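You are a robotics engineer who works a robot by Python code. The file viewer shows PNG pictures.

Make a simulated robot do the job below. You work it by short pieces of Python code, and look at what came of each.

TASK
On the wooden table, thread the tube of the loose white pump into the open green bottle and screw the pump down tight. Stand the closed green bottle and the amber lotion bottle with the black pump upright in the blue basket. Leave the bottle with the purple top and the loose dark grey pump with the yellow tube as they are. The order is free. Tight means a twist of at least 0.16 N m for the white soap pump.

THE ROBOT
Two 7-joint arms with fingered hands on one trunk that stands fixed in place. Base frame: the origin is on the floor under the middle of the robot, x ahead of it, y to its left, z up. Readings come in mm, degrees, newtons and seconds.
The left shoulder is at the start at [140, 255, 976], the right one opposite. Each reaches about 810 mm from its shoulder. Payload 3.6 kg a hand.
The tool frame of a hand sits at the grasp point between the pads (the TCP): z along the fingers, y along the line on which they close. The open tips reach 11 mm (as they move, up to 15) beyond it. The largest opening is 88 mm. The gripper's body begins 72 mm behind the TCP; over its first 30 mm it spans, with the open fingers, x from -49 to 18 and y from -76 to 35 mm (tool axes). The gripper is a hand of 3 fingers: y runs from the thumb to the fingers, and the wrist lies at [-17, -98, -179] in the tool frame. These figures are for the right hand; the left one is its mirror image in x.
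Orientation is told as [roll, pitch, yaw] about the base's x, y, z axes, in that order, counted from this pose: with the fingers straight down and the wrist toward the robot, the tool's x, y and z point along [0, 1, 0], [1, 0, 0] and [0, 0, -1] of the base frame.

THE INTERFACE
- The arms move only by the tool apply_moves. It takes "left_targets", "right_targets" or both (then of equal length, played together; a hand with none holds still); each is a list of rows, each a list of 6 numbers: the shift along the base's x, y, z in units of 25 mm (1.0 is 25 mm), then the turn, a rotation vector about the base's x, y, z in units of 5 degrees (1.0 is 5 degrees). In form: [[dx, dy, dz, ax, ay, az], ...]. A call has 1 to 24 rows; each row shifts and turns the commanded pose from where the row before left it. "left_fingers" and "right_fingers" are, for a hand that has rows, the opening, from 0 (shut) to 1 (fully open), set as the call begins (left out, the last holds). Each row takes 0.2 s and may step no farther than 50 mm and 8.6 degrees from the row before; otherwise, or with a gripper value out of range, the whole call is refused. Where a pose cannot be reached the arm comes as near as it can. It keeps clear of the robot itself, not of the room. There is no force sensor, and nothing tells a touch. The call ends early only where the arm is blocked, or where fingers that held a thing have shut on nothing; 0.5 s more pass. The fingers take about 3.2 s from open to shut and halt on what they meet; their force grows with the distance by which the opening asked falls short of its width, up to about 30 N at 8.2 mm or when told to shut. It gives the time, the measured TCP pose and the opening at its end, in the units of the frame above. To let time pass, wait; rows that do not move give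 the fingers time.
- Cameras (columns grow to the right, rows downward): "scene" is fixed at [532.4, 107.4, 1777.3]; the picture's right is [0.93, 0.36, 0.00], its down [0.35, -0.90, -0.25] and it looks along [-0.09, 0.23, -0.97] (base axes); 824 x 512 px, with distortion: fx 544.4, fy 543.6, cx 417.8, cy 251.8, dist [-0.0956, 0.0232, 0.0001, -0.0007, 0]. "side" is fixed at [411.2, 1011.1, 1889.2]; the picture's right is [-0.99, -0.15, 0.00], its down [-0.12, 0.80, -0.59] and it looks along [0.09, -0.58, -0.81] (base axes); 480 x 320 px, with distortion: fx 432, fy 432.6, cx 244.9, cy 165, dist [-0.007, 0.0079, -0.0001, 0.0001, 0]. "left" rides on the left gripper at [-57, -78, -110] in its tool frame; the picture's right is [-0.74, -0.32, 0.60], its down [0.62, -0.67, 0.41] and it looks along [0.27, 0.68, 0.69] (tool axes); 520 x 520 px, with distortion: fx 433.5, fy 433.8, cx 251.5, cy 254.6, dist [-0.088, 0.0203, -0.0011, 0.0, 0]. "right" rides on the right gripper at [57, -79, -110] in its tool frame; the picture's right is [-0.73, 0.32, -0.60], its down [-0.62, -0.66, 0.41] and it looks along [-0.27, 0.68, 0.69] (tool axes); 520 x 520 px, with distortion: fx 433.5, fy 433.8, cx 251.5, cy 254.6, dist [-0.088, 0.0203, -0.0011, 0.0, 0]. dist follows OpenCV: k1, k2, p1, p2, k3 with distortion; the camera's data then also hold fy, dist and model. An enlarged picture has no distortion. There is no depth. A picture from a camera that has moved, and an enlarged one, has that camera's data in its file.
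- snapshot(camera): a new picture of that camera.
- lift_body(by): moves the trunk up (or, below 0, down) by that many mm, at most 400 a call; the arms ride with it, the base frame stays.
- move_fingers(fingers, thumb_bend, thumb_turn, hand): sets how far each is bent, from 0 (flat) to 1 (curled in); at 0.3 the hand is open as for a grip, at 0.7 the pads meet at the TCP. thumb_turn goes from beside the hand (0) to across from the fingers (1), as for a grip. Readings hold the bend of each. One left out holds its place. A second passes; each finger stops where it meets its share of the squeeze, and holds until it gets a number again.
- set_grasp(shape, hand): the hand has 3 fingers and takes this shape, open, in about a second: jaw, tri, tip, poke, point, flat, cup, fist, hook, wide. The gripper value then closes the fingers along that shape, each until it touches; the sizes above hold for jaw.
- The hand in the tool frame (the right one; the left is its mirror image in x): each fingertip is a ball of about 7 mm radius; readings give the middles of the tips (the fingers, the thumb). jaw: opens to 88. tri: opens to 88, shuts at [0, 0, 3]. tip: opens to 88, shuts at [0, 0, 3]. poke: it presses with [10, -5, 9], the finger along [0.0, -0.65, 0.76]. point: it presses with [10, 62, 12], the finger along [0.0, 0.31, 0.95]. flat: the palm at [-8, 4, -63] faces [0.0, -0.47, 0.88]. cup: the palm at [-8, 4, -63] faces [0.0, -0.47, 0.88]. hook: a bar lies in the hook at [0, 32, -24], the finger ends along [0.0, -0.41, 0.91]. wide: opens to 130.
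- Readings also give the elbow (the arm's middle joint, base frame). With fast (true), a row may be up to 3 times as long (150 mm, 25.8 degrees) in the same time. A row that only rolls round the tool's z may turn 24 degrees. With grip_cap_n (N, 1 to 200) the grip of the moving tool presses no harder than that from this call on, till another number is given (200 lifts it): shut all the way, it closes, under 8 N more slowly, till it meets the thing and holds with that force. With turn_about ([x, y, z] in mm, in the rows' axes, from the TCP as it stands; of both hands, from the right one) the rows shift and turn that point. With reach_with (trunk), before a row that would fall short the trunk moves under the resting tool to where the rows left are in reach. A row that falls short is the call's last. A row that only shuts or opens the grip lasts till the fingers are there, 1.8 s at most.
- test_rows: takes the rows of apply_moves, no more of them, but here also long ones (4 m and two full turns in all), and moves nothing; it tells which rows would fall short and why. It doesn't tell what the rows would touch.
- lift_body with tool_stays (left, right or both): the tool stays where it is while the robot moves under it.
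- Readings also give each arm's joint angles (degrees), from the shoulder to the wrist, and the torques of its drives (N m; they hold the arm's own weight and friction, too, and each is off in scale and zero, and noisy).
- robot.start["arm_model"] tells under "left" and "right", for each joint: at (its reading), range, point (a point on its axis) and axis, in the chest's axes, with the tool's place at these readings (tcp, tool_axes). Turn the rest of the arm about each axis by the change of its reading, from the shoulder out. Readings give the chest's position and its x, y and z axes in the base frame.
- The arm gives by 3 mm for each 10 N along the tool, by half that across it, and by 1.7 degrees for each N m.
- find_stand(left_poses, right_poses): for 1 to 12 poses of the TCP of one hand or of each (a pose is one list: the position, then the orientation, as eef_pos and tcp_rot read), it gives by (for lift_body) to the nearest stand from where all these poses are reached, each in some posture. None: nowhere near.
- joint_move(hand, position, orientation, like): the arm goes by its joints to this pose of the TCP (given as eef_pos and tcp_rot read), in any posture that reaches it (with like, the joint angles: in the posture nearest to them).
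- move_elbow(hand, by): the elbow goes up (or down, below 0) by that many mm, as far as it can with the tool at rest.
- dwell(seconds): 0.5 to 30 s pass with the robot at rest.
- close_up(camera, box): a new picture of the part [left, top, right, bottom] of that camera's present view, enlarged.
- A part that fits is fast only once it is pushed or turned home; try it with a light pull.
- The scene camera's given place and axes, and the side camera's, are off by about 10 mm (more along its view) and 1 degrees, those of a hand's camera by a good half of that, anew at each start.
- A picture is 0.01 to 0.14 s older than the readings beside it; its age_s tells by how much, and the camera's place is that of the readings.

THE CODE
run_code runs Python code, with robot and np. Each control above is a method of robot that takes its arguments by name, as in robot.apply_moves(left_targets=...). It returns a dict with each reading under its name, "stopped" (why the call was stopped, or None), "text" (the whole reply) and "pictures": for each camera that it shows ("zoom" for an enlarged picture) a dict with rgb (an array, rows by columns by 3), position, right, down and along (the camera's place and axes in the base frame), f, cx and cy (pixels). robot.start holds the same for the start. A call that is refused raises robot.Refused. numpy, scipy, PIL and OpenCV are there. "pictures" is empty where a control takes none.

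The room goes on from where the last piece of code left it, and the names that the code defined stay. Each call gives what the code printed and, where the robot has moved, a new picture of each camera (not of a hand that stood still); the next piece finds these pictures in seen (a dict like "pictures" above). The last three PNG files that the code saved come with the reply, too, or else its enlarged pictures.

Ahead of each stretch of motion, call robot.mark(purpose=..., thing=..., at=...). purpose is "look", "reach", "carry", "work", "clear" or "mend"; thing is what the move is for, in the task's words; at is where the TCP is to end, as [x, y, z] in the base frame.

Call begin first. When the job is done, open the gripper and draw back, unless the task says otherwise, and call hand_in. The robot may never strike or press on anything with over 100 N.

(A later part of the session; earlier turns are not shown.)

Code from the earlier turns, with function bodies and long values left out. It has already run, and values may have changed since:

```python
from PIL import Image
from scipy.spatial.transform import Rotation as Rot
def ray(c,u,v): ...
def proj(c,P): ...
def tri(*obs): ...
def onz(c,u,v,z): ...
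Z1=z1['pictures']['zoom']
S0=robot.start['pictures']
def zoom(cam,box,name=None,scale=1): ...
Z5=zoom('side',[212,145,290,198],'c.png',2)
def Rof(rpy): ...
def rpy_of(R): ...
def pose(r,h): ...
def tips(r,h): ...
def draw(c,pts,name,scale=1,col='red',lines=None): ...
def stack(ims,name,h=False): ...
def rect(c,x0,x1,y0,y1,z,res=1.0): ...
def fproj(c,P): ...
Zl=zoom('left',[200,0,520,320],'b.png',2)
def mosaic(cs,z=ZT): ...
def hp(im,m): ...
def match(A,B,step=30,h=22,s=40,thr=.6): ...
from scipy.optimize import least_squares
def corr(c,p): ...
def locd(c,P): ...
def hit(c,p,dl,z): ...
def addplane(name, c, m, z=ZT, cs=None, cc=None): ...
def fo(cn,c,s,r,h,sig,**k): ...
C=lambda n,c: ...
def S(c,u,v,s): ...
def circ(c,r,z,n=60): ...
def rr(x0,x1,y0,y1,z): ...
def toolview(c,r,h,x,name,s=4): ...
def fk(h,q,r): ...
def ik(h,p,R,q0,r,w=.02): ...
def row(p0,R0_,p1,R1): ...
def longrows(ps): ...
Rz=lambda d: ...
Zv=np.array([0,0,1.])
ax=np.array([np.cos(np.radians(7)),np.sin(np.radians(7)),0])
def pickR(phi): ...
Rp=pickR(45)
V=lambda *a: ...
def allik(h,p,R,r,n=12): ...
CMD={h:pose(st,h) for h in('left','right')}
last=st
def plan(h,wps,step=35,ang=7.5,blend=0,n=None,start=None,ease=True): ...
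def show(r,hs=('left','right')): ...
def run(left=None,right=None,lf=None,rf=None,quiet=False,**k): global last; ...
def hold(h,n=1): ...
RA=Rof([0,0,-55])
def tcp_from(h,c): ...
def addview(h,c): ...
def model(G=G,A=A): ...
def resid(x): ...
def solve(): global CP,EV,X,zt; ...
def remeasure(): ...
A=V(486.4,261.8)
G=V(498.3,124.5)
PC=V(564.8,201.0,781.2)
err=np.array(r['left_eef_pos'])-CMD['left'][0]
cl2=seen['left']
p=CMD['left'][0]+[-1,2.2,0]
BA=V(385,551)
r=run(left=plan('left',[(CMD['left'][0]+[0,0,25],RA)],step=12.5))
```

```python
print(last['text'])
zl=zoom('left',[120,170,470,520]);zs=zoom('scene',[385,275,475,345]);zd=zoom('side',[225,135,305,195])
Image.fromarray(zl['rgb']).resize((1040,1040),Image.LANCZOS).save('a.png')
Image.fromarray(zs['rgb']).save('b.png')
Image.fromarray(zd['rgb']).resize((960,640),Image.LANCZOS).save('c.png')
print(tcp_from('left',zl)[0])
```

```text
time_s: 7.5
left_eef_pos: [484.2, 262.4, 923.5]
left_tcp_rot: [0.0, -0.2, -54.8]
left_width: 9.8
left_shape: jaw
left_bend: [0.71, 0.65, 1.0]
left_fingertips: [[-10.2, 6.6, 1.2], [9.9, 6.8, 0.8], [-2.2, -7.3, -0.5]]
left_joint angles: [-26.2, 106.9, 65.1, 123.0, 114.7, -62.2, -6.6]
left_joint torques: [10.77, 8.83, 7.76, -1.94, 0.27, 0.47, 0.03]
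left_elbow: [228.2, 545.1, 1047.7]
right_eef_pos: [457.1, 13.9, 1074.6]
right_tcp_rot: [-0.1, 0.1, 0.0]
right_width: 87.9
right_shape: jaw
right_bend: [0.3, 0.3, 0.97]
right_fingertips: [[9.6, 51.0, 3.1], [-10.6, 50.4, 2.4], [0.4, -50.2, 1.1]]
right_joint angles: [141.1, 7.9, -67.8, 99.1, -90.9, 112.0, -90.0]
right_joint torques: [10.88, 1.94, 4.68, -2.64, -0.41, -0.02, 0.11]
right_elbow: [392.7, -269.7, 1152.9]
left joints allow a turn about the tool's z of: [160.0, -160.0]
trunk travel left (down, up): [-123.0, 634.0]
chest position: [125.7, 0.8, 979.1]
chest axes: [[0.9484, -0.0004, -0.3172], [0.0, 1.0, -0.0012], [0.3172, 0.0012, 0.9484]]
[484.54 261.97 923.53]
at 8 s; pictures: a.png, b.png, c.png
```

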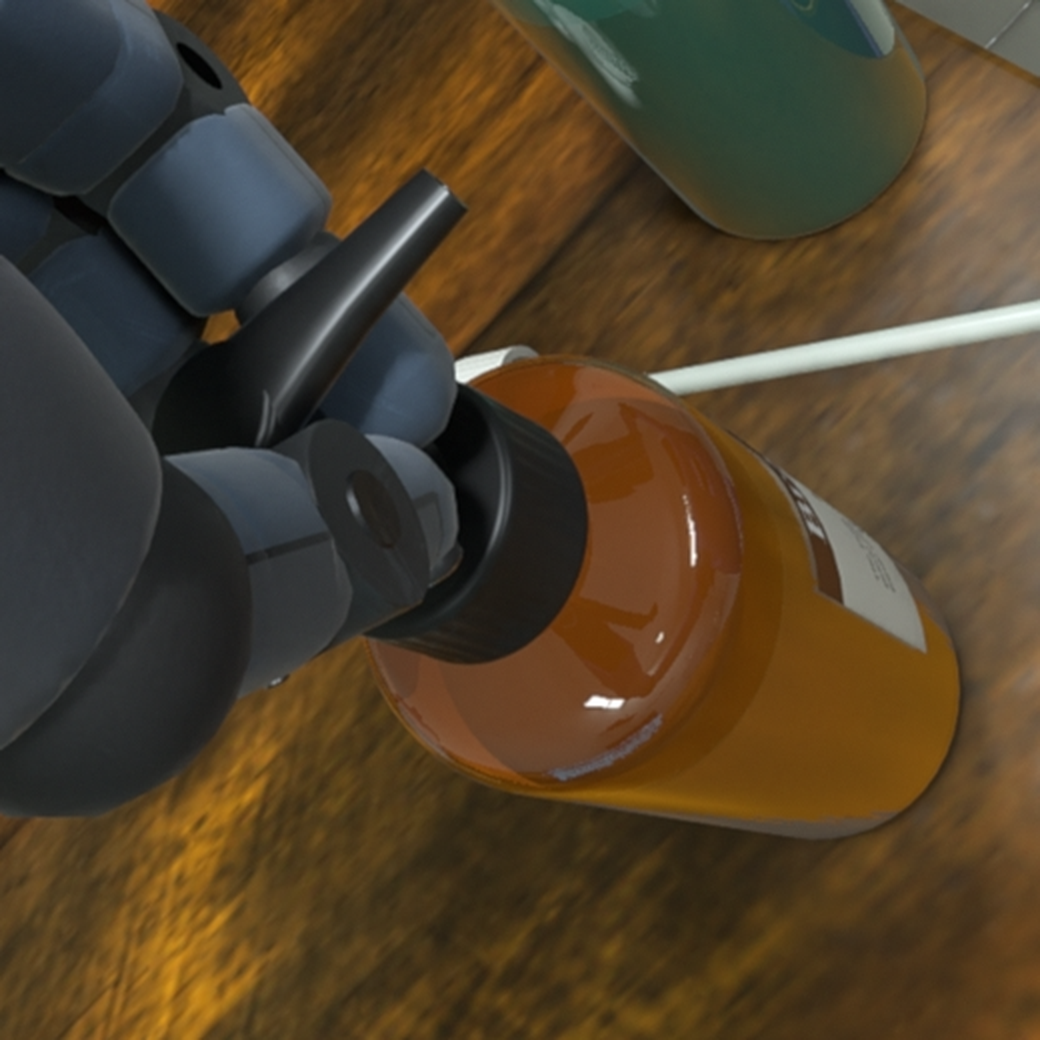

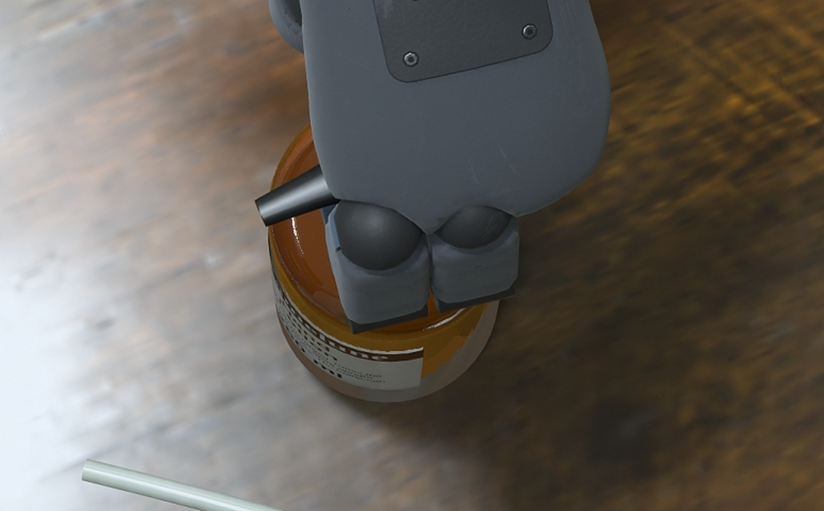

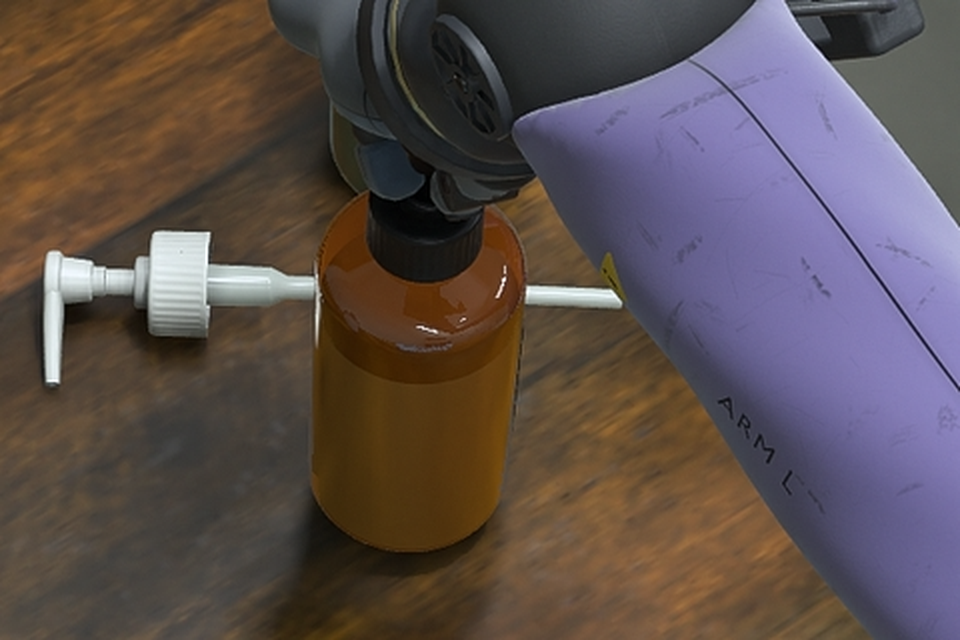

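```python
def fitaxis(obs,p0,d0=(0,0,1)):
    # obs: (cam,u,v,kind,r,h): kind 'c' circle at height h along the axis, 's' silhouette of cylinder, 'p' point on axis
    d0=np.array(d0,float);e1=np.cross(d0,[.3,.9,.1]);e1/=np.linalg.norm(e1);e2=np.cross(d0,e1)
    rs=[ray(*o[:3]) for o in obs];t=np.linspace(0,2*np.pi,1441)
    def un(x):
        d=d0+x[3]*e1+x[4]*e2;return x[:3],d/np.linalg.norm(d)
    def f(x):
        p,d=un(x);a=np.cross(d,e2);a/=np.linalg.norm(a);b=np.cross(d,a);out=[]
        for (o,w),ob in zip(rs,obs):
            k,r,h=ob[3:6]
            if k=='s':
                n=np.cross(w,d);n/=np.linalg.norm(n);v=n@(p-o);out.append((abs(v) if r else v)-r)
            elif k=='p':
                v=p+h*d-o;out+=list(v-w*(v@w))
            else:
                c=p+h*d;Q=c+r*(np.outer(np.cos(t),a)+np.outer(np.sin(t),b))-o
                dist=np.linalg.norm(Q-np.outer(Q@w,w),axis=1).min()
                I=o+w*((c-o)@d)/(w@d);out.append(dist*np.sign(np.linalg.norm(I-c)-r))
        return np.array(out)
    s=least_squares(f,np.r_[p0,0,0],x_scale=[1,1,1,.01,.01],diff_step=None,jac='3-point')
    return (*un(s.x),s.fun.round(1))
def O(c,s,k,r,h,*uv): return [(*S(c,u,v,s),k,r,h) for u,v in uv]
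l=C('left',zl);d_=C('side',zd);s_=C('scene',zs)
obs=O(l,2,'c',15.5,-17.2,(587,520),(560,610),(480,661),(560,445))+O(l,2,'s',28.5,0,(600,803),(720,822),(750,445),(900,575))+O(l,2,'c',28,-130,(960,690),(920,790),(830,838))\
 +O(d_,2,'c',15.5,-17.2,(425,281),(385,267),(465,267))+O(d_,2,'s',28.5,0,(314,310),(310,460),(523,320),(504,460))+O(d_,2,'c',28,-130,(405,552),(345,533),(465,533))\
 +O(s_,1,'c',28,-130,(385,402),(330,386),(450,382))
print(fitaxis(obs,[485,262,912]))
c5=C('side',Z5);l=C('left',cl2);s_=C('scene',Z1)
obs=O(c5,2,'c',15.5,-17.2,(583,236),(540,222),(628,222))+O(c5,2,'s',28.5,0,(462,260),(461,440),(699,260),(685,440))+O(c5,2,'c',28,-130,(570,548),(505,528),(640,528))\
 +O(l,1,'c',15.5,-17.2,(306,350),(292,388),(258,406))+O(l,1,'c',28,-130,(451,415),(432,457),(398,471))+O(l,1,'s',28.5,0,(320,463),(400,345))+O(s_,1,'c',28,-130,(397,211))
print(fitaxis(obs,[485,262,900]))
```

```text
(array([486.13, 258.77, 911.37]), array([-0.02,  0.01,  1.  ]), array([-0.3,  0.5,  0.9, -0.9,  0.5, -0.2,  0.6, -1.3,  1.6,  0.7,  0.5, -0.8, -0.9, -0.7,  0.1, -0.5,  0.5, -0.7,  0.4,  0.5, -0.6,  1. ,  0.9,  0.8]))
(array([486.45, 259.91, 897.39]), array([ 0.01, -0.01,  1.  ]), array([-0.9, -0.7, -0.9,  0.7,  0.9,  0.1, -0.7,  0.3,  0.6, -0.5,  0.2,  0.4,  1. ,  1.6,  0.5,  0.1,  1.5,  1.6,  0.8]))
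at 8 s; pictures: none, as the robot has not moved
```

```python
p=CMD['left'][0]
ps=plan('left',[(V(p[0],p[1]+15,1015),RA),(V(*BA,1015),RA),(V(*BA,935),RA)],step=22,blend=1.5)
print(len(ps),[x[0].round() for x in ps])
t=robot.test_rows(left_targets=longrows(ps));print(t['text'])
if 'short' not in t['text']:
    r=run(left=ps)
    zl=zoom('left',[120,170,470,520]);zs=zoom('scene',[370,95,540,220]);zd=zoom('side',[225,212,335,302])
    Image.fromarray(zl['rgb']).resize((1040,1040),Image.LANCZOS).save('a.png')
    Image.fromarray(zs['rgb']).save('b.png')
    Image.fromarray(zd['rgb']).resize((960,640),Image.LANCZOS).save('c.png')
```

```text
24 [array([485., 264., 922.]), array([485., 266., 932.]), array([485., 269., 953.]), array([485., 274., 972.]), array([484., 280., 990.]), array([ 481.,  290., 1002.]), array([ 476.,  303., 1010.]), array([ 470.,  320., 1014.]), array([ 463.,  339., 1015.]), array([ 456.,  359., 1015.]), array([ 449.,  379., 1015.]), array([ 441.,  398., 1015.]), array([ 434.,  418., 1015.]), array([ 427.,  438., 1015.]), array([ 419.,  458., 1015.]), array([ 412.,  478., 1015.]), array([ 405.,  497., 1014.]), array([ 398.,  515., 1013.]), array([ 393.,  530., 1008.]), array([389., 541., 999.]), array([386., 547., 984.]), array([385., 550., 966.]), array([385., 551., 945.]), array([385., 551., 935.])]
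every row is in reach
left fingertips at the last pose, as now bent (base frame): [[380.0, 540.0, 935.0], [396.0, 551.0, 935.0], [378.0, 555.0, 937.0]]
t 13.3 stopped None
  left [383.6, 551.3, 936.4] [0.1, -0.1, -54.8] cmd [385. 551. 935.] [  0.   0. -55.] w 3.5 tips [[-9.8, 5.6, 2.1], [10.4, 5.8, 2.3], [-0.5, -8.3, 1.2]]
     q [-14.2, 77.2, 73.6, 93.3, 114.4, -109.4, -48.0] tq [4.13, 16.88, 5.41, 0.81, 0.49, 0.33, 0.13] elbow [123.2, 566.0, 937.1]
at 13 s; pictures: scene, left, side, a.png, b.png, c.png
```

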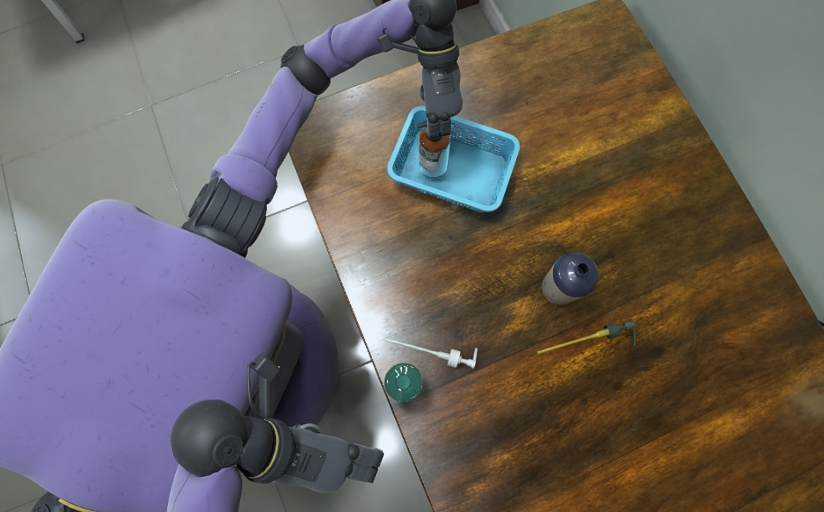

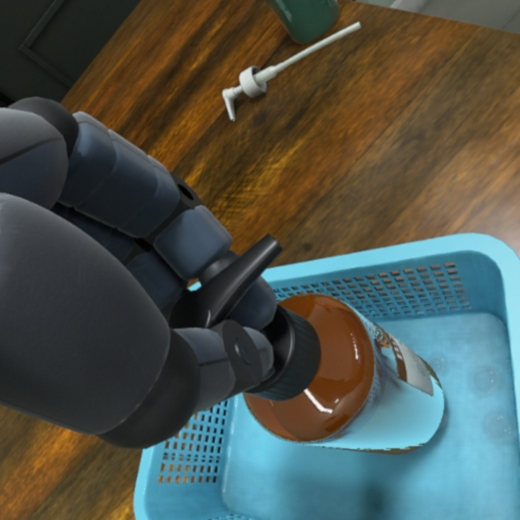

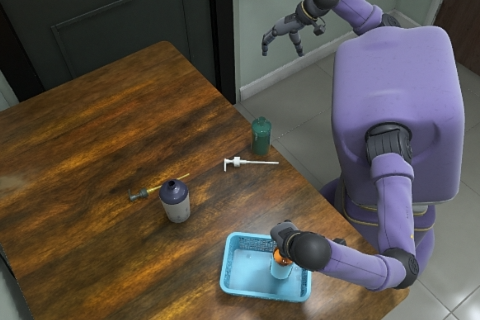

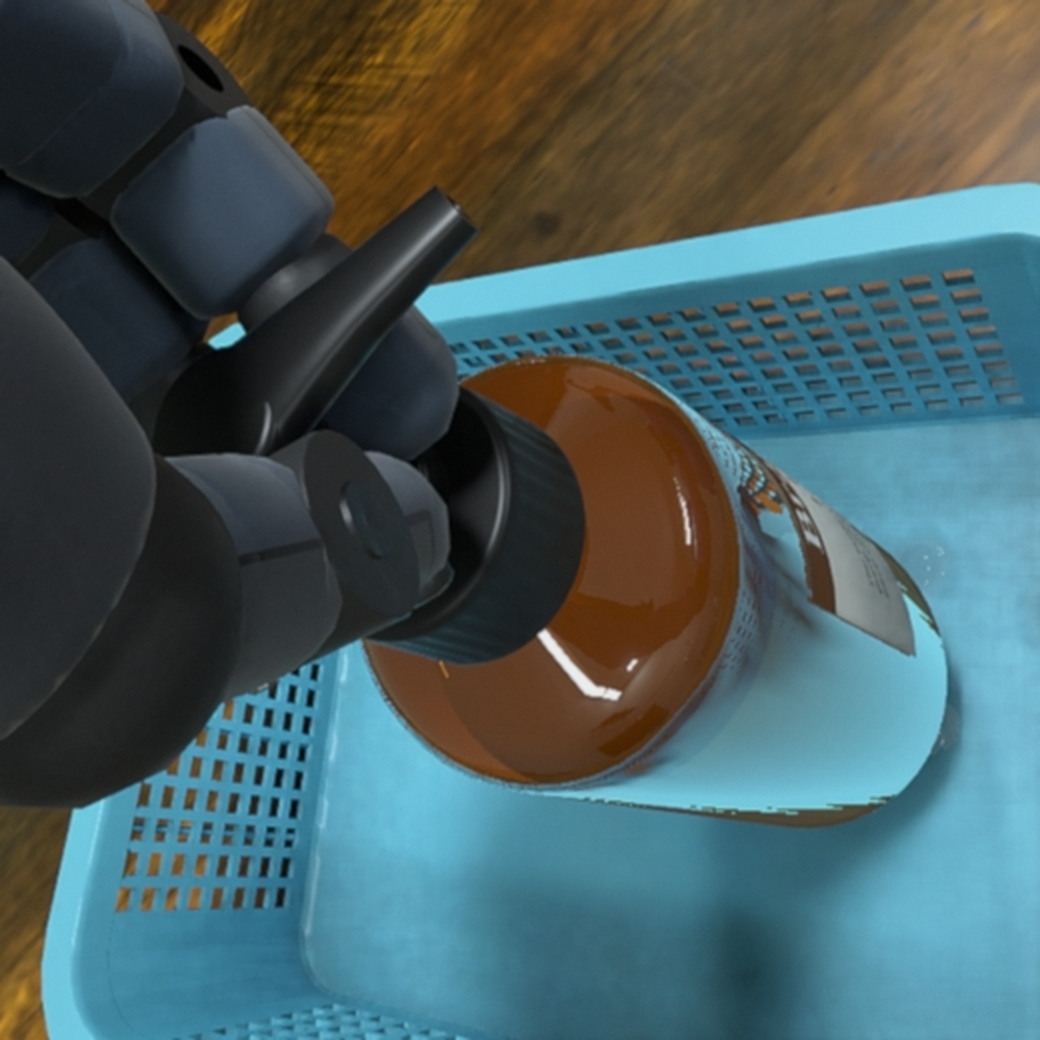

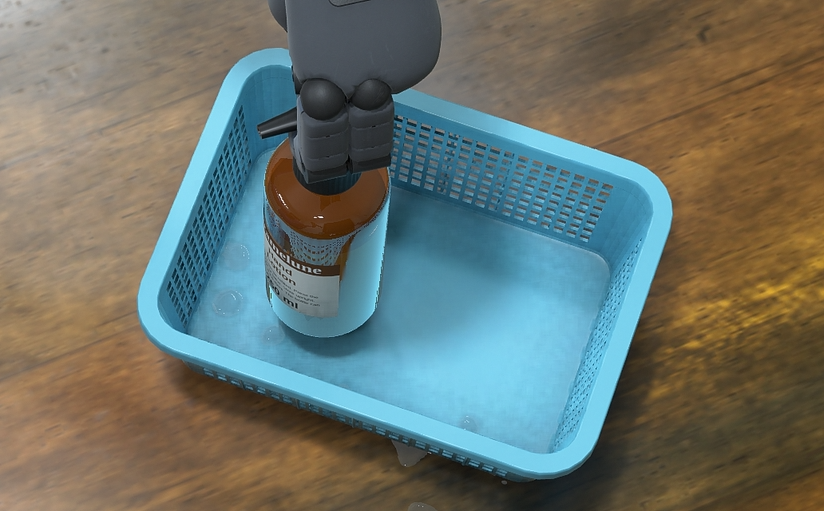

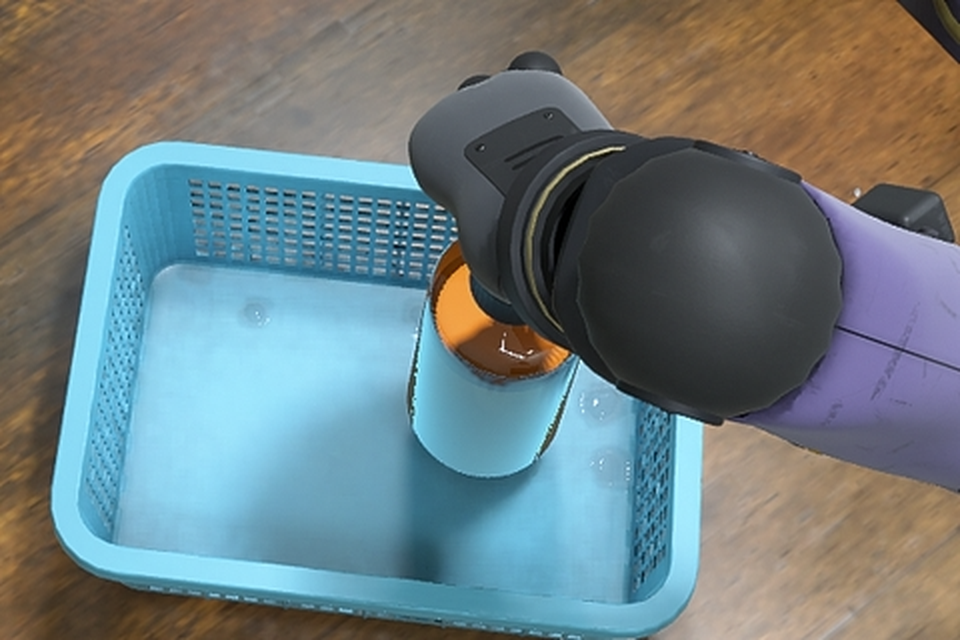

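```python
cl3=seen['left'];addview('left',cl3);solve()
l=C('left',zl);d_=C('side',zd);s_=C('scene',zs)
obs=O(l,2,'c',15.5,-17.2,(585,520),(558,610),(480,661),(558,445))+O(l,2,'s',28.5,0,(600,803),(720,818),(750,447),(900,577))+O(l,2,'c',28,-130,(948,690),(910,783),(820,826))\
 +O(d_,2,'s',28.5,0,(426,300),(408,400),(575,365),(550,435))+O(d_,2,'c',28,-130,(485,477),(430,456),(530,465))\
 +O(s_,1,'c',28,-130,(322,337),(282,323),(360,323))+O(s_,1,'s',28.5,0,(264,200),(266,280),(390,200),(381,285))
pa,da,res=fitaxis(obs,[385,551,924]);print(pa,da*100,res)
rv=np.cross(da,Zv);Rn=Rot.from_rotvec(rv).as_matrix()@RA;print(np.degrees(rv))
assert np.degrees(np.linalg.norm(rv))<5
r=run(left=plan('left',[(V(384,552,910.5),Rn)],step=9))
zl=zoom('left',[120,170,470,520]);zs=zoom('scene',[390,105,490,195])
Image.fromarray(zl['rgb']).resize((1040,1040),Image.LANCZOS).save('a.png')
Image.fromarray(zs['rgb']).save('b.png')
```

```text
400 [ 3.22 -4.18] [0.77 0.87]
scene [ -5.91  -4.1  -16.64   0.8    0.16  -0.58] [0.85 0.89 1.45 0.06 0.04 0.04]
side [-0.32  2.16  2.11  0.06 -0.23  0.07] [1.24 0.97 2.01 0.04 0.05 0.04]
left [ 3.59  4.41 11.74  0.72  0.2   0.41] [0.47 0.47 0.75 0.06 0.05 0.05]
right [-4.84  3.94 -1.22  0.09  0.36 -0.19] [0.55 0.59 0.98 0.1  0.1  0.09]
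table 763.5170654544204 0.9181210728570482 cost 63.24511818403103
[[ 0.   -0.   -0.   -0.    0.   -0.  ]
 [-0.08  0.13  0.53  0.03 -0.02  0.  ]
 [ 0.2   0.51 -0.03 -0.02  0.04 -0.  ]
 [ 0.89  0.81 -0.59 -0.05  0.04 -0.01]
 [-0.37 -0.14  0.05  0.    0.    0.02]
 [-0.61 -0.53  0.03  0.03 -0.03  0.01]]
[387.57 548.22 918.48] [-2.57  2.65 99.93] [-0.8 -0.6  0.3 -0.4  1.1  0.5  1.2 -1.7  1.   0.7  0.3 -0.5 -0.3 -0.1 -1.8 -1.   0.2 -0.3  0.6  1.5 -0.4  0.7  0.3  0.2 -0.1]
[ 1.52  1.47 -0.  ]
t 14.4 stopped None
  left [383.9, 553.2, 915.4] [-0.3, 1.4, -54.7] cmd [384.  552.  910.5] [ -0.3   2.1 -55. ] w 3.5 tips [[-9.8, 4.8, 1.7], [9.7, 5.5, 2.1], [-0.5, -8.3, 1.2]]
     q [-15.0, 75.3, 71.6, 95.0, 112.4, -108.2, -49.5] tq [3.2, 15.12, 3.75, 0.43, 0.01, 0.1, 0.02] elbow [120.5, 562.4, 928.6]
at 14 s; pictures: scene, left, side, a.png, b.png
```

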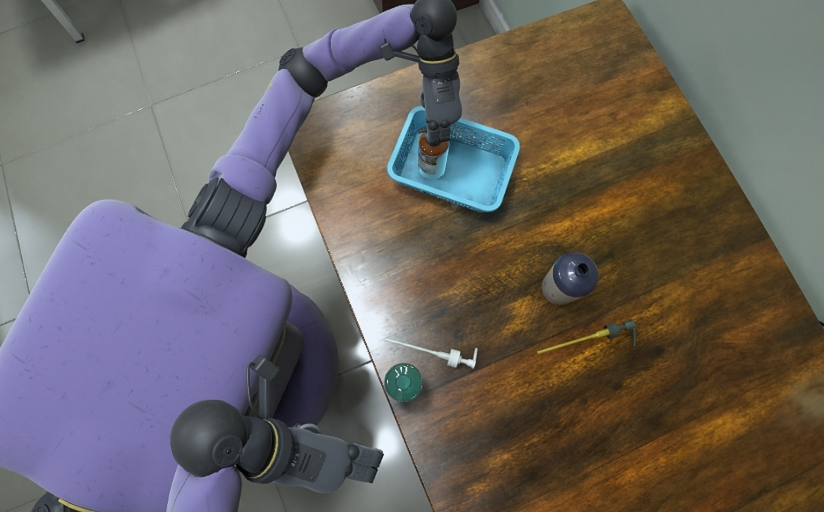

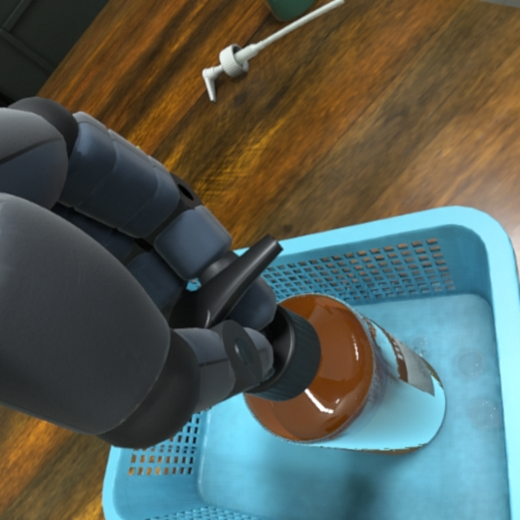

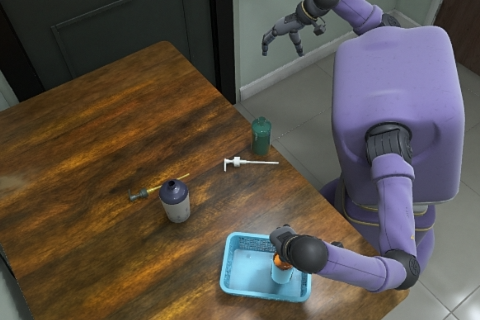

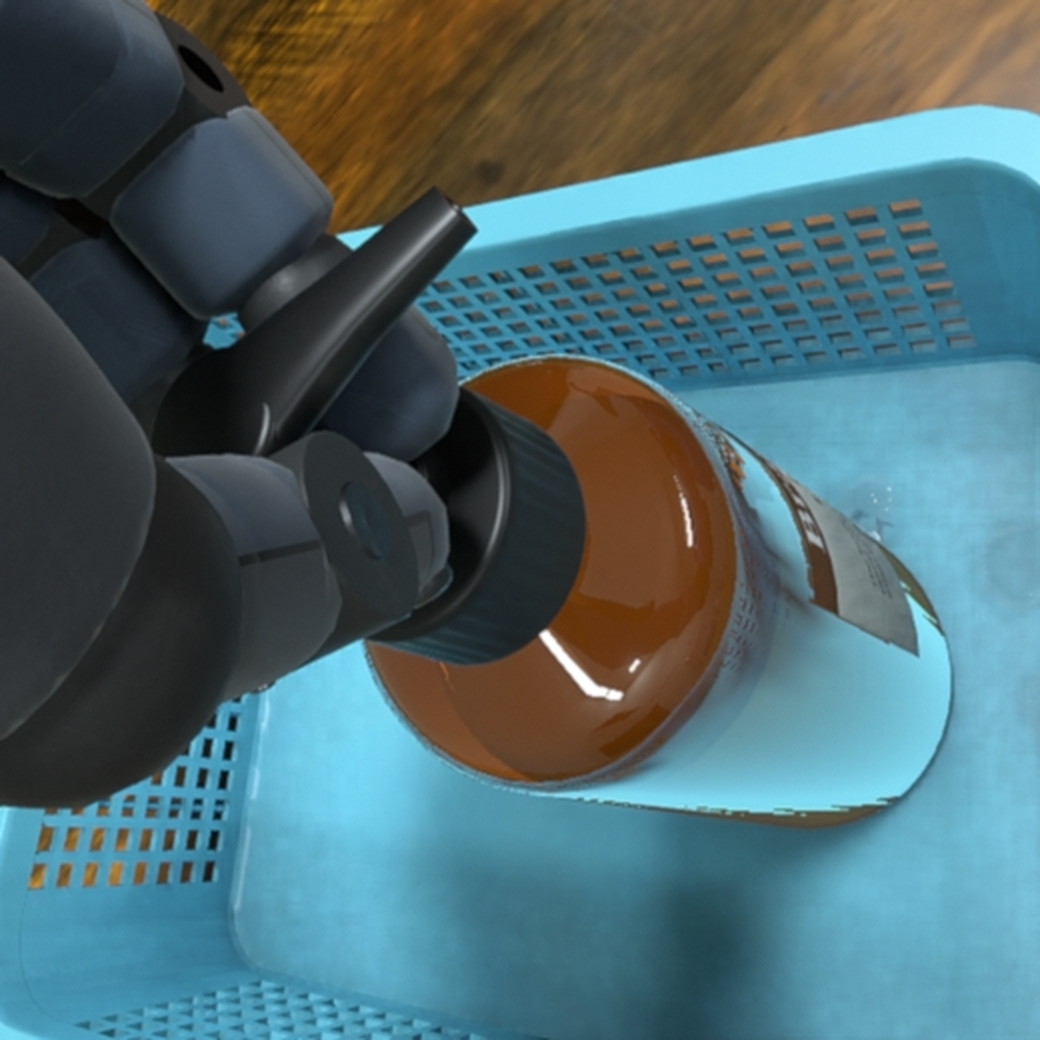

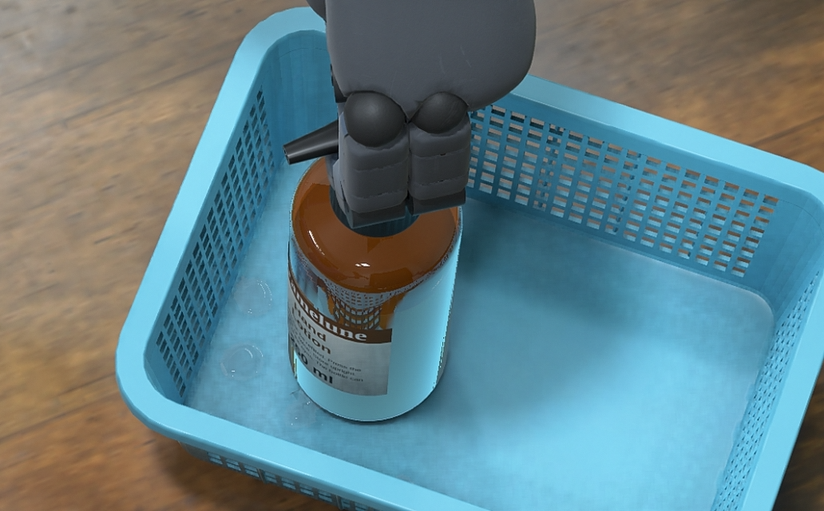

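```python
robot.mark(purpose='clear',thing='amber lotion bottle',at=[392.,540.,985.])
ps=hold('left',6)+plan('left',[(V(384,552,960),RA),(V(392,540,985),RA)],step=22,blend=.4)[1:]
r=run(left=ps,lf=.68)
q0=np.array(r['left_joint angles'])
remeasure()
for tgt in [(PC+[15,0,110],Rp)]:
  for like in ([95,31,-78,53,132,-101,-42],[110,35,-100,53,145,-96,-45],[125,35,-110,53,150,-96,-45]):
    q1,e=ik('left',*tgt,np.array(like,float),r);print(q1.round(),e,fk('left',q1,r)[2][3].round())
    for s in np.linspace(0,1,9):
        p,R,pts,_=fk('left',q0+(q1-q0)*s,r);print('   ',p.round(),rpy_of(R).round(),pts[3].round(),pts[5].round())
```

```text
t 18.1 stopped None
  left [392.5, 539.4, 985.4] [-0.4, -0.1, -54.8] cmd [392. 540. 985.] [  0.   0. -55.] w 61.4 tips [[-10.2, 37.1, 4.4], [9.5, 36.6, 3.8], [0.2, -38.4, 2.5]]
     q [-10.6, 84.1, 73.9, 89.4, 117.8, -111.7, -43.2] tq [4.14, 17.82, 4.6, 0.39, 0.38, 0.25, 0.1] elbow [142.8, 569.1, 969.4]
tip (array([434.43, 185.46, 777.51]), [0.3, 0.4, 0.1])
nozzle tip (array([598.48, 234.5 , 767.77]), [0.4, 0.4])
col bottom (array([557.09, 199.61, 779.01]), [0.3, 0.3])
col top (array([574.47, 201.8 , 778.87]), [0.2, 0.2])
mouth (array([498.94, 123.9 , 906.35]), [0.6, 0.5, 0.3])
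amber top (array([487.37, 262.07, 930.02]), [0.4, 0.6, 0.4])
amber col top (array([486.89, 261.89, 897.91]), [0.3, 0.0, 0.3])
amber nozzle (array([457.86, 248.25, 927.06]), [0.6, 0.6, 0.3])
[ 106.   29.  -76.   49.  136. -109.  -34.] 0.005334420413450486 [426. 381. 971.]
    [388. 537. 990.] [ -0.  -0. -55.] [144. 567. 969.] [ 345.  628. 1168.]
    [390. 544. 939.] [-11.  -8. -51.] [144. 564. 928.] [ 354.  671. 1096.]
    [409. 528. 889.] [-23. -15. -50.] [163. 554. 888.] [ 386.  686. 1016.]
    [442. 488. 851.] [-34. -21. -51.] [200. 537. 856.] [441. 669. 947.]
    [482. 430. 830.] [-42. -24. -55.] [249. 514. 840.] [512. 619. 902.]
    [519. 362. 829.] [-48. -24. -62.] [304. 486. 844.] [583. 547. 888.]
    [547. 295. 842.] [-49. -20. -71.] [357. 453. 869.] [643. 464. 906.]
    [566. 239. 864.] [-48. -12. -79.] [399. 417. 913.] [684. 383. 947.]
    [580. 201. 891.] [-45.  -0. -83.] [426. 381. 971.] [ 705.  315. 1006.]
[ 113.   30.  -95.   49.  149. -104.  -40.] 0.005926608196688816 [424. 383. 998.]
    [388. 537. 990.] [ -0.  -0. -55.] [144. 567. 969.] [ 345.  628. 1168.]
    [393. 538. 936.] [-12.  -9. -53.] [146. 564. 927.] [ 361.  669. 1090.]
    [414. 515. 886.] [-24. -17. -52.] [167. 553. 887.] [ 399.  679. 1006.]
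    [449. 468. 850.] [-35. -24. -54.] [207. 536. 858.] [460. 653. 935.]
    [488. 404. 833.] [-44. -27. -59.] [259. 512. 845.] [532. 595. 892.]
    [522. 335. 833.] [-49. -27. -66.] [315. 483. 854.] [601. 517. 882.]
    [546. 271. 846.] [-51. -22. -74.] [365. 451. 885.] [654. 435. 902.]
    [563. 223. 865.] [-49. -13. -81.] [404. 417. 935.] [688. 364. 944.]
    [580. 201. 891.] [-45.  -0. -83.] [424. 383. 998.] [ 705.  315. 1006.]
[ 117.   29. -103.   49.  155. -103.  -43.] 0.006571602178357672 [ 424.  381. 1011.]
    [388. 537. 990.] [ -0.  -0. -55.] [144. 567. 969.] [ 345.  628. 1168.]
    [393. 536. 934.] [-13.  -9. -53.] [147. 563. 927.] [ 363.  669. 1087.]
    [416. 508. 884.] [-25. -18. -54.] [169. 553. 886.] [ 405.  676. 1000.]
    [452. 458. 848.] [-36. -25. -56.] [211. 535. 857.] [468. 645. 928.]
    [490. 391. 833.] [-45. -29. -61.] [264. 510. 846.] [541. 582. 886.]
    [522. 321. 834.] [-50. -29. -68.] [320. 481. 858.] [608. 501. 877.]
    [544. 258. 847.] [-51. -24. -76.] [371. 448. 892.] [659. 420. 898.]
    [561. 215. 864.] [-50. -14. -82.] [407. 414. 945.] [690. 354. 941.]
    [580. 201. 891.] [-45.   0. -83.] [ 424.  381. 1011.] [ 705.  315. 1006.]
at 18 s; pictures: scene, left, side
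```

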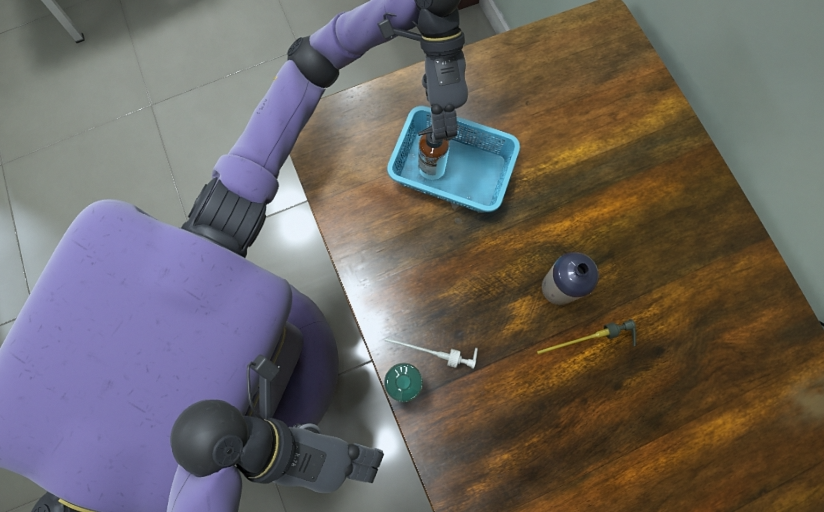

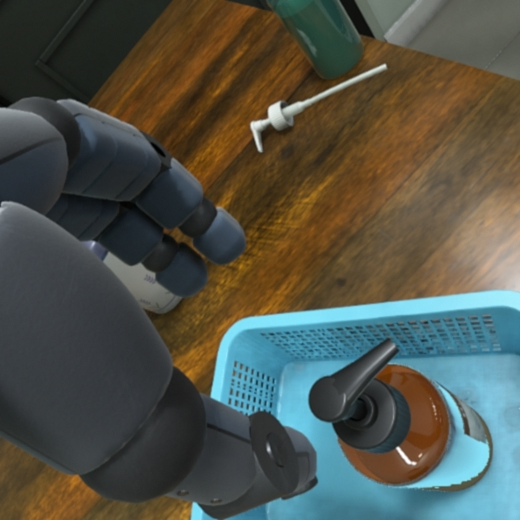

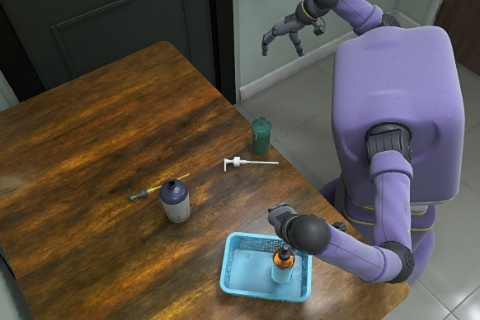

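```python
zs=zoom('scene',[520,240,650,360]);zd=zoom('side',[120,165,215,230])
stack([Image.fromarray(zs['rgb']),Image.fromarray(zd['rgb']).resize((960,640),Image.LANCZOS)],'a.png')
PM,e=tri((C('scene',S0['scene']),581.5,268.5),(C('side',S0['side']),171.5,184),S(C('left',Zl),118,267,2));print('purple mouth',PM,e)
L=[circ(PM,34,z) for z in (zt+3,PM[2]-45)]+[circ(PM,11,PM[2])]
stack([draw(C('scene',zs),None,None,1,lines=L),draw(C('side',zd),None,None,2,lines=L)],'a.png')
HS=np.array([[10,38,4,9],[-10,38,4,9],[0,-39,3,9],[10,48,-22,10],[-10,48,-22,10],[10,40,-42,10],[-10,40,-42,10],[0,-36,-20,10],[0,-32,-42,12],[0,-25,-70,14],
 [6,22,-72,15],[-15,22,-72,15],[-33,18,-75,15],[5,-5,-87,16],[-33,-5,-87,16],[0,-30,-100,18],[-30,-30,-100,18],[-17,-62,-131,44],[-17,-80,-155,42],[-17,-98,-179,42],[62,-93,-124,24],[35,-75,-130,12]],float)
def spheres(h,q,r):
    p,R,pts,_=fk(h,q,r);H=HS[:,:3]*([-1,1,1] if h=='left' else 1)
    o=[np.c_[H@R.T+p,HS[:,3]]]
    for a,b,rad in((pts[3],pts[5],43),(pts[2],pts[3],52)):
        o.append(np.c_[np.linspace(a,b,10),np.full(10,rad)])
    return np.vstack(o)
def cyl(Sp,c,r,z1):
    return (np.hypot(np.maximum(np.linalg.norm(Sp[:,:2]-c[:2],axis=1)-r,0),np.maximum(Sp[:,2]-z1,0))-Sp[:,3]).min()
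def clear(Sp):
    d=np.maximum(np.abs(Sp[:,:2]-[428,554])-[116,90],0)
    return dict(purple=min(cyl(Sp,PM,35,PM[2]-35),cyl(Sp,PM,22,PM[2]-18),cyl(Sp,PM,12,PM[2])),amber=cyl(Sp,V(386,550),32,935),green=min(cyl(Sp,G,32,885),cyl(Sp,G,13,908)),
      basket=(np.sqrt((d**2).sum(1)+np.maximum(Sp[:,2]-830,0)**2)-Sp[:,3]).min())
def pathclear(h,qs,r):
    cs=[clear(spheres(h,q,r)) for q in qs];return {k:round(min(c[k] for c in cs)) for k in cs[0]}
for phi in (45,40,35,30,20):
    R=pickR(phi);q,e=ik('left',PC-4*R[:,2],R,V(95,31,-78,53,132,-101,-42),last);print(phi,q.round(),round(e,1),pathclear('left',[q],last))
for M,phi,yaw in [((480,400,1060),10,20),((480,380,1020),10,20),((500,340,1040),10,20),((520,300,1040),15,15),((450,400,1040),0,30),((450,350,1020),0,30)]:
    R=Rz(yaw)@pickR(phi)
    for like in ([70,70,-15,100,115,-105,-20],[100,65,-45,100,115,-95,-20],[130,65,-75,100,115,-90,-20]):
        q1,e=ik('left',V(*M),R,V(*like),last);qs=np.linspace(q0,q1,25)
        print(M,q1.round(),round(e,1),pathclear('left',qs,last),'minz',min(fk('left',q,last)[0][2] for q in qs).round())
```

```text
purple mouth [706.95 403.8  922.  ] [0.8, 1.3, 1.3]
45 [  95.   31.  -78.   53.  132. -101.  -42.] 0.0 {'purple': 13, 'amber': 77, 'green': 33, 'basket': 62}
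40 [ 95.  34. -77.  59. 130. -97. -42.] 0.0 {'purple': 20, 'amber': 62, 'green': 33, 'basket': 56}
35 [ 96.  37. -77.  65. 128. -93. -42.] 0.0 {'purple': 29, 'amber': 49, 'green': 32, 'basket': 53}
30 [ 96.  39. -76.  70. 125. -89. -42.] 0.0 {'purple': 40, 'amber': 37, 'green': 32, 'basket': 50}
20 [ 95.  44. -75.  81. 119. -82. -42.] 0.0 {'purple': 64, 'amber': 16, 'green': 31, 'basket': 49}
(480, 400, 1060) [ 114.   64.  -45.   81.  120. -115.  -22.] 0.0 {'purple': 205, 'amber': 15, 'green': 258, 'basket': 78} minz 968.0
(480, 400, 1060) [ 115.   65.  -46.   81.  120. -114.  -22.] 0.0 {'purple': 205, 'amber': 16, 'green': 258, 'basket': 79} minz 969.0
(480, 400, 1060) [ 133.   69.  -73.   81.  128. -107.  -27.] 0.0 {'purple': 202, 'amber': 18, 'green': 253, 'basket': 96} minz 971.0
(480, 380, 1020) [  95.   61.  -25.   90.  114. -115.  -17.] 0.0 {'purple': 195, 'amber': 6, 'green': 219, 'basket': 57} minz 958.0
(480, 380, 1020) [ 107.   68.  -45.   90.  121. -107.  -22.] 0.0 {'purple': 196, 'amber': 14, 'green': 219, 'basket': 86} minz 966.0
(480, 380, 1020) [ 128.   73.  -74.   90.  128. -100.  -27.] 0.0 {'purple': 195, 'amber': 18, 'green': 219, 'basket': 104} minz 969.0
(500, 340, 1040) [ 102.   54.  -29.   88.  111. -115.  -12.] 0.0 {'purple': 182, 'amber': -3, 'green': 200, 'basket': 39} minz 950.0
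(500, 340, 1040) [ 112.   61.  -47.   88.  119. -106.  -16.] 0.0 {'purple': 184, 'amber': 6, 'green': 200, 'basket': 65} minz 959.0
(500, 340, 1040) [130.  66. -73.  88. 127. -98. -22.] 0.0 {'purple': 185, 'amber': 11, 'green': 200, 'basket': 85} minz 964.0
(520, 300, 1040) [ 104.   47.  -33.   82.  112. -115.  -12.] 0.0 {'purple': 163, 'amber': -20, 'green': 172, 'basket': 18} minz 934.0
(520, 300, 1040) [ 113.   53.  -50.   82.  120. -107.  -16.] 0.0 {'purple': 167, 'amber': -9, 'green': 172, 'basket': 40} minz 943.0
(520, 300, 1040) [127.  57. -74.  82. 130. -98. -22.] 0.0 {'purple': 171, 'amber': -2, 'green': 172, 'basket': 60} minz 949.0
(450, 400, 1040) [  94.   70.  -19.  100.  111. -112.  -12.] 0.0 {'purple': 225, 'amber': 32, 'green': 249, 'basket': 89} minz 981.0
(450, 400, 1040) [ 109.   77.  -41.  100.  117. -104.  -16.] 0.0 {'purple': 225, 'amber': 38, 'green': 249, 'basket': 118} minz 986.0
(450, 400, 1040) [134.  80. -71. 100. 121. -98. -19.] 0.0 {'purple': 223, 'amber': 39, 'green': 249, 'basket': 131} minz 987.0
(450, 350, 1020) [  91.   68.  -19.  110.  111. -106.   -4.] 0.0 {'purple': 216, 'amber': 26, 'green': 198, 'basket': 78} minz 975.0
(450, 350, 1020) [106.  76. -41. 110. 116. -97.  -8.] 0.0 {'purple': 217, 'amber': 34, 'green': 198, 'basket': 113} minz 983.0
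(450, 350, 1020) [132.  80. -72. 110. 120. -91. -12.] 0.0 {'purple': 215, 'amber': 37, 'green': 198, 'basket': 128} minz 985.0
at 18 s; pictures: a.png
```

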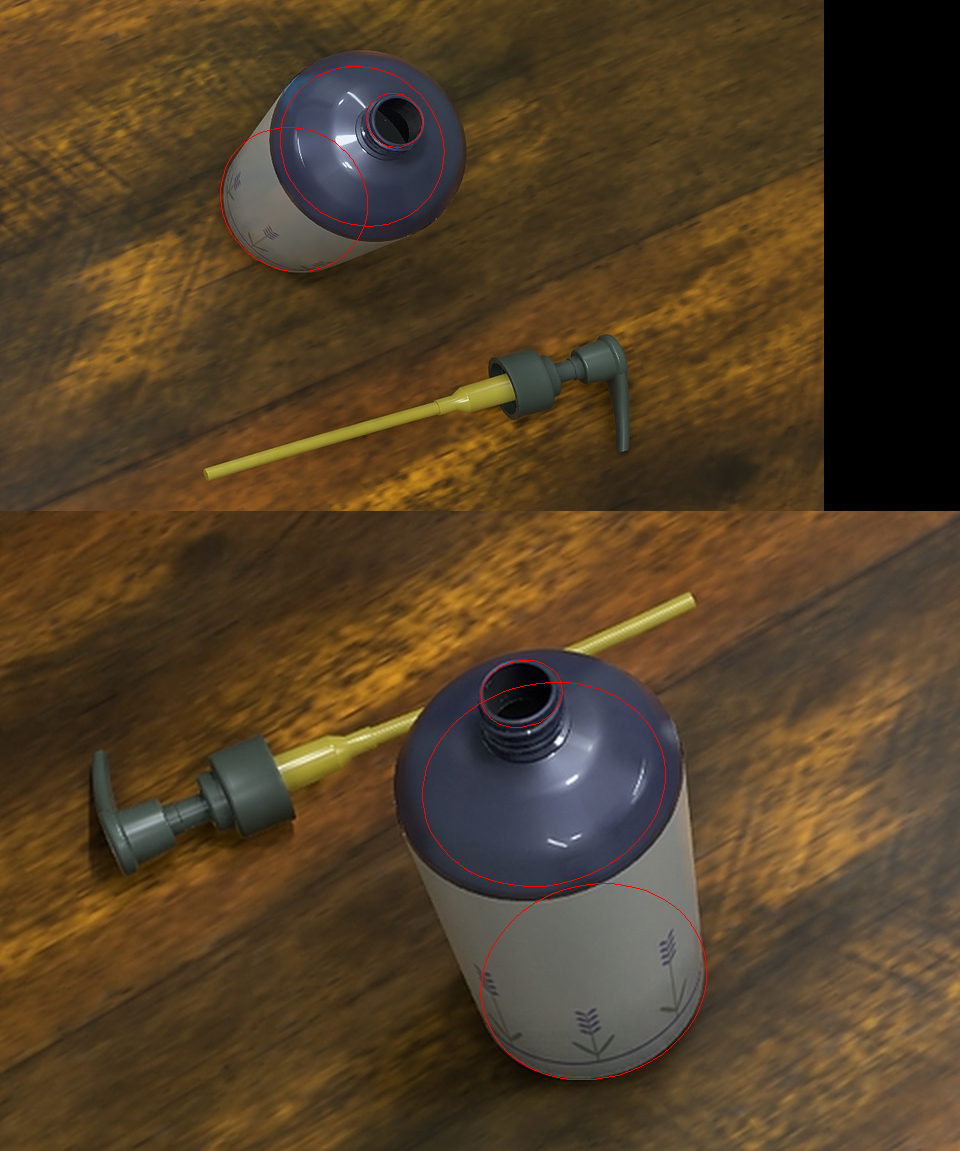

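```python
def clear(Sp):
    d=np.maximum(np.abs(Sp[:,:2]-[428,554])-[116,90],0)
    return dict(purple=min(cyl(Sp,PM,41,890),cyl(Sp,PM,28,903),cyl(Sp,PM,13,923)),amber=cyl(Sp,V(386,550),32,935),green=min(cyl(Sp,G,32,885),cyl(Sp,G,13,908)),
      basket=(np.sqrt((d**2).sum(1)+np.maximum(Sp[:,2]-830,0)**2)-Sp[:,3]).min())
PC=V(565.4,200.8,779.8);G=V(498.7,124.2)
Rp=pickR(35);Rup=Rot.from_rotvec(np.cross(ax,Zv)*np.pi/2).as_matrix()@Rp
top=lambda y,z=903:(V(*G,z),Rof([0,0,y]))
seq=[CMD['left'],(V(470,400,1000),pickR(10)),(PC+[10,0,110],Rp),(PC+[3,0,4],Rp),(PC+[3,0,120],Rp),(V(*G,1065),Rup),(V(*G,910),Rup),(V(*G,910),Rz(-60)@Rup),top(-70),top(10),top(-80),top(-170)]
print(robot.test_rows(left_targets=longrows(seq))['text'])
def sideR(az,tilt=0):
    z=V(np.cos(np.radians(az)),np.sin(np.radians(az)),0);y=np.cross(z,Zv);t=np.radians(tilt);z=z*np.cos(t)-Zv*np.sin(t)
    return np.stack([np.cross(y,z),y,z],1)
qr=np.array(last['right_joint angles']);CMD['right']=pose(last,'right')
for az in (60,75,90,105):
    R=sideR(az);pg=V(*G,832)+3*R[:,2]
    s2=[CMD['right'],(pg-90*R[:,2]+[0,0,40],R),(pg,R)]
    print(az,rpy_of(R),robot.test_rows(right_targets=longrows(s2))['text'].split('\n')[0])
    q=qr.copy()
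    for p_,R_ in plan('right',s2[1:]): q,e=ik('right',p_,R_,q,last)
    pts=fk('right',q,last)[2];print('   ',q.round(),round(e,1),'elbow',pts[3].round(),'wrist',pts[5].round())
c=C('scene',S0['scene']);print('edge',onz(c,432,511,zt),onz(c,289,152,zt))
```

```text
left hand would fall short: row 6, 7, 9, 10, 11 (row 6: joint 4 at its end (1 is at the shoulder); short by 53.0 mm and 0.0 degrees; another posture of the arm reaches the last pose; with reach_with the robot looks for a place from which the rows are in reach)
left fingertips at the last pose, as now bent (base frame): [[460.0, 127.0, 901.0], [464.0, 107.0, 901.0], [536.0, 130.0, 902.0]]
60 [ 90.   0. -30.] right hand would fall short: row 1, 2 (row 1: joint 4 at its end (1 is at the shoulder); short by 72.0 mm and 34.0 degrees; another posture of the arm reaches the last pose; with reach_with the robot looks for a place from which the rows are in reach)
    [ 131.  -23. -135.  116. -164.   99.   58.] 7.7 elbow [ 404. -114. 1066.] wrist [323.  24. 825.]
75 [ 90.   0. -15.] right hand would fall short: row 1, 2 (row 1: joint 4, 5 at its end (1 is at the shoulder); short by 51.0 mm and 23.0 degrees; another posture of the arm reaches the last pose; with reach_with the robot looks for a place from which the rows are in reach)
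    [   8.  -23.  -32.  117. -164.   34. -128.] 8.8 elbow [ 114. -119.  695.] wrist [365. -27. 806.]
90 [90.  0.  0.] every row is in reach
    [  33.    3.  -45.  116. -164.   34.  -91.] 0.0 elbow [ 238. -249.  679.] wrist [401. -52. 815.]
105 [90.  0. 15.] every row is in reach
    [  56.   18.  -62.  109. -144.   18.  -82.] 0.0 elbow [ 337. -328.  745.] wrist [450. -71. 815.]
edge [627.76 -63.76 763.52] [ 98.07 469.3  763.52]
at 18 s; pictures: scene, side
```

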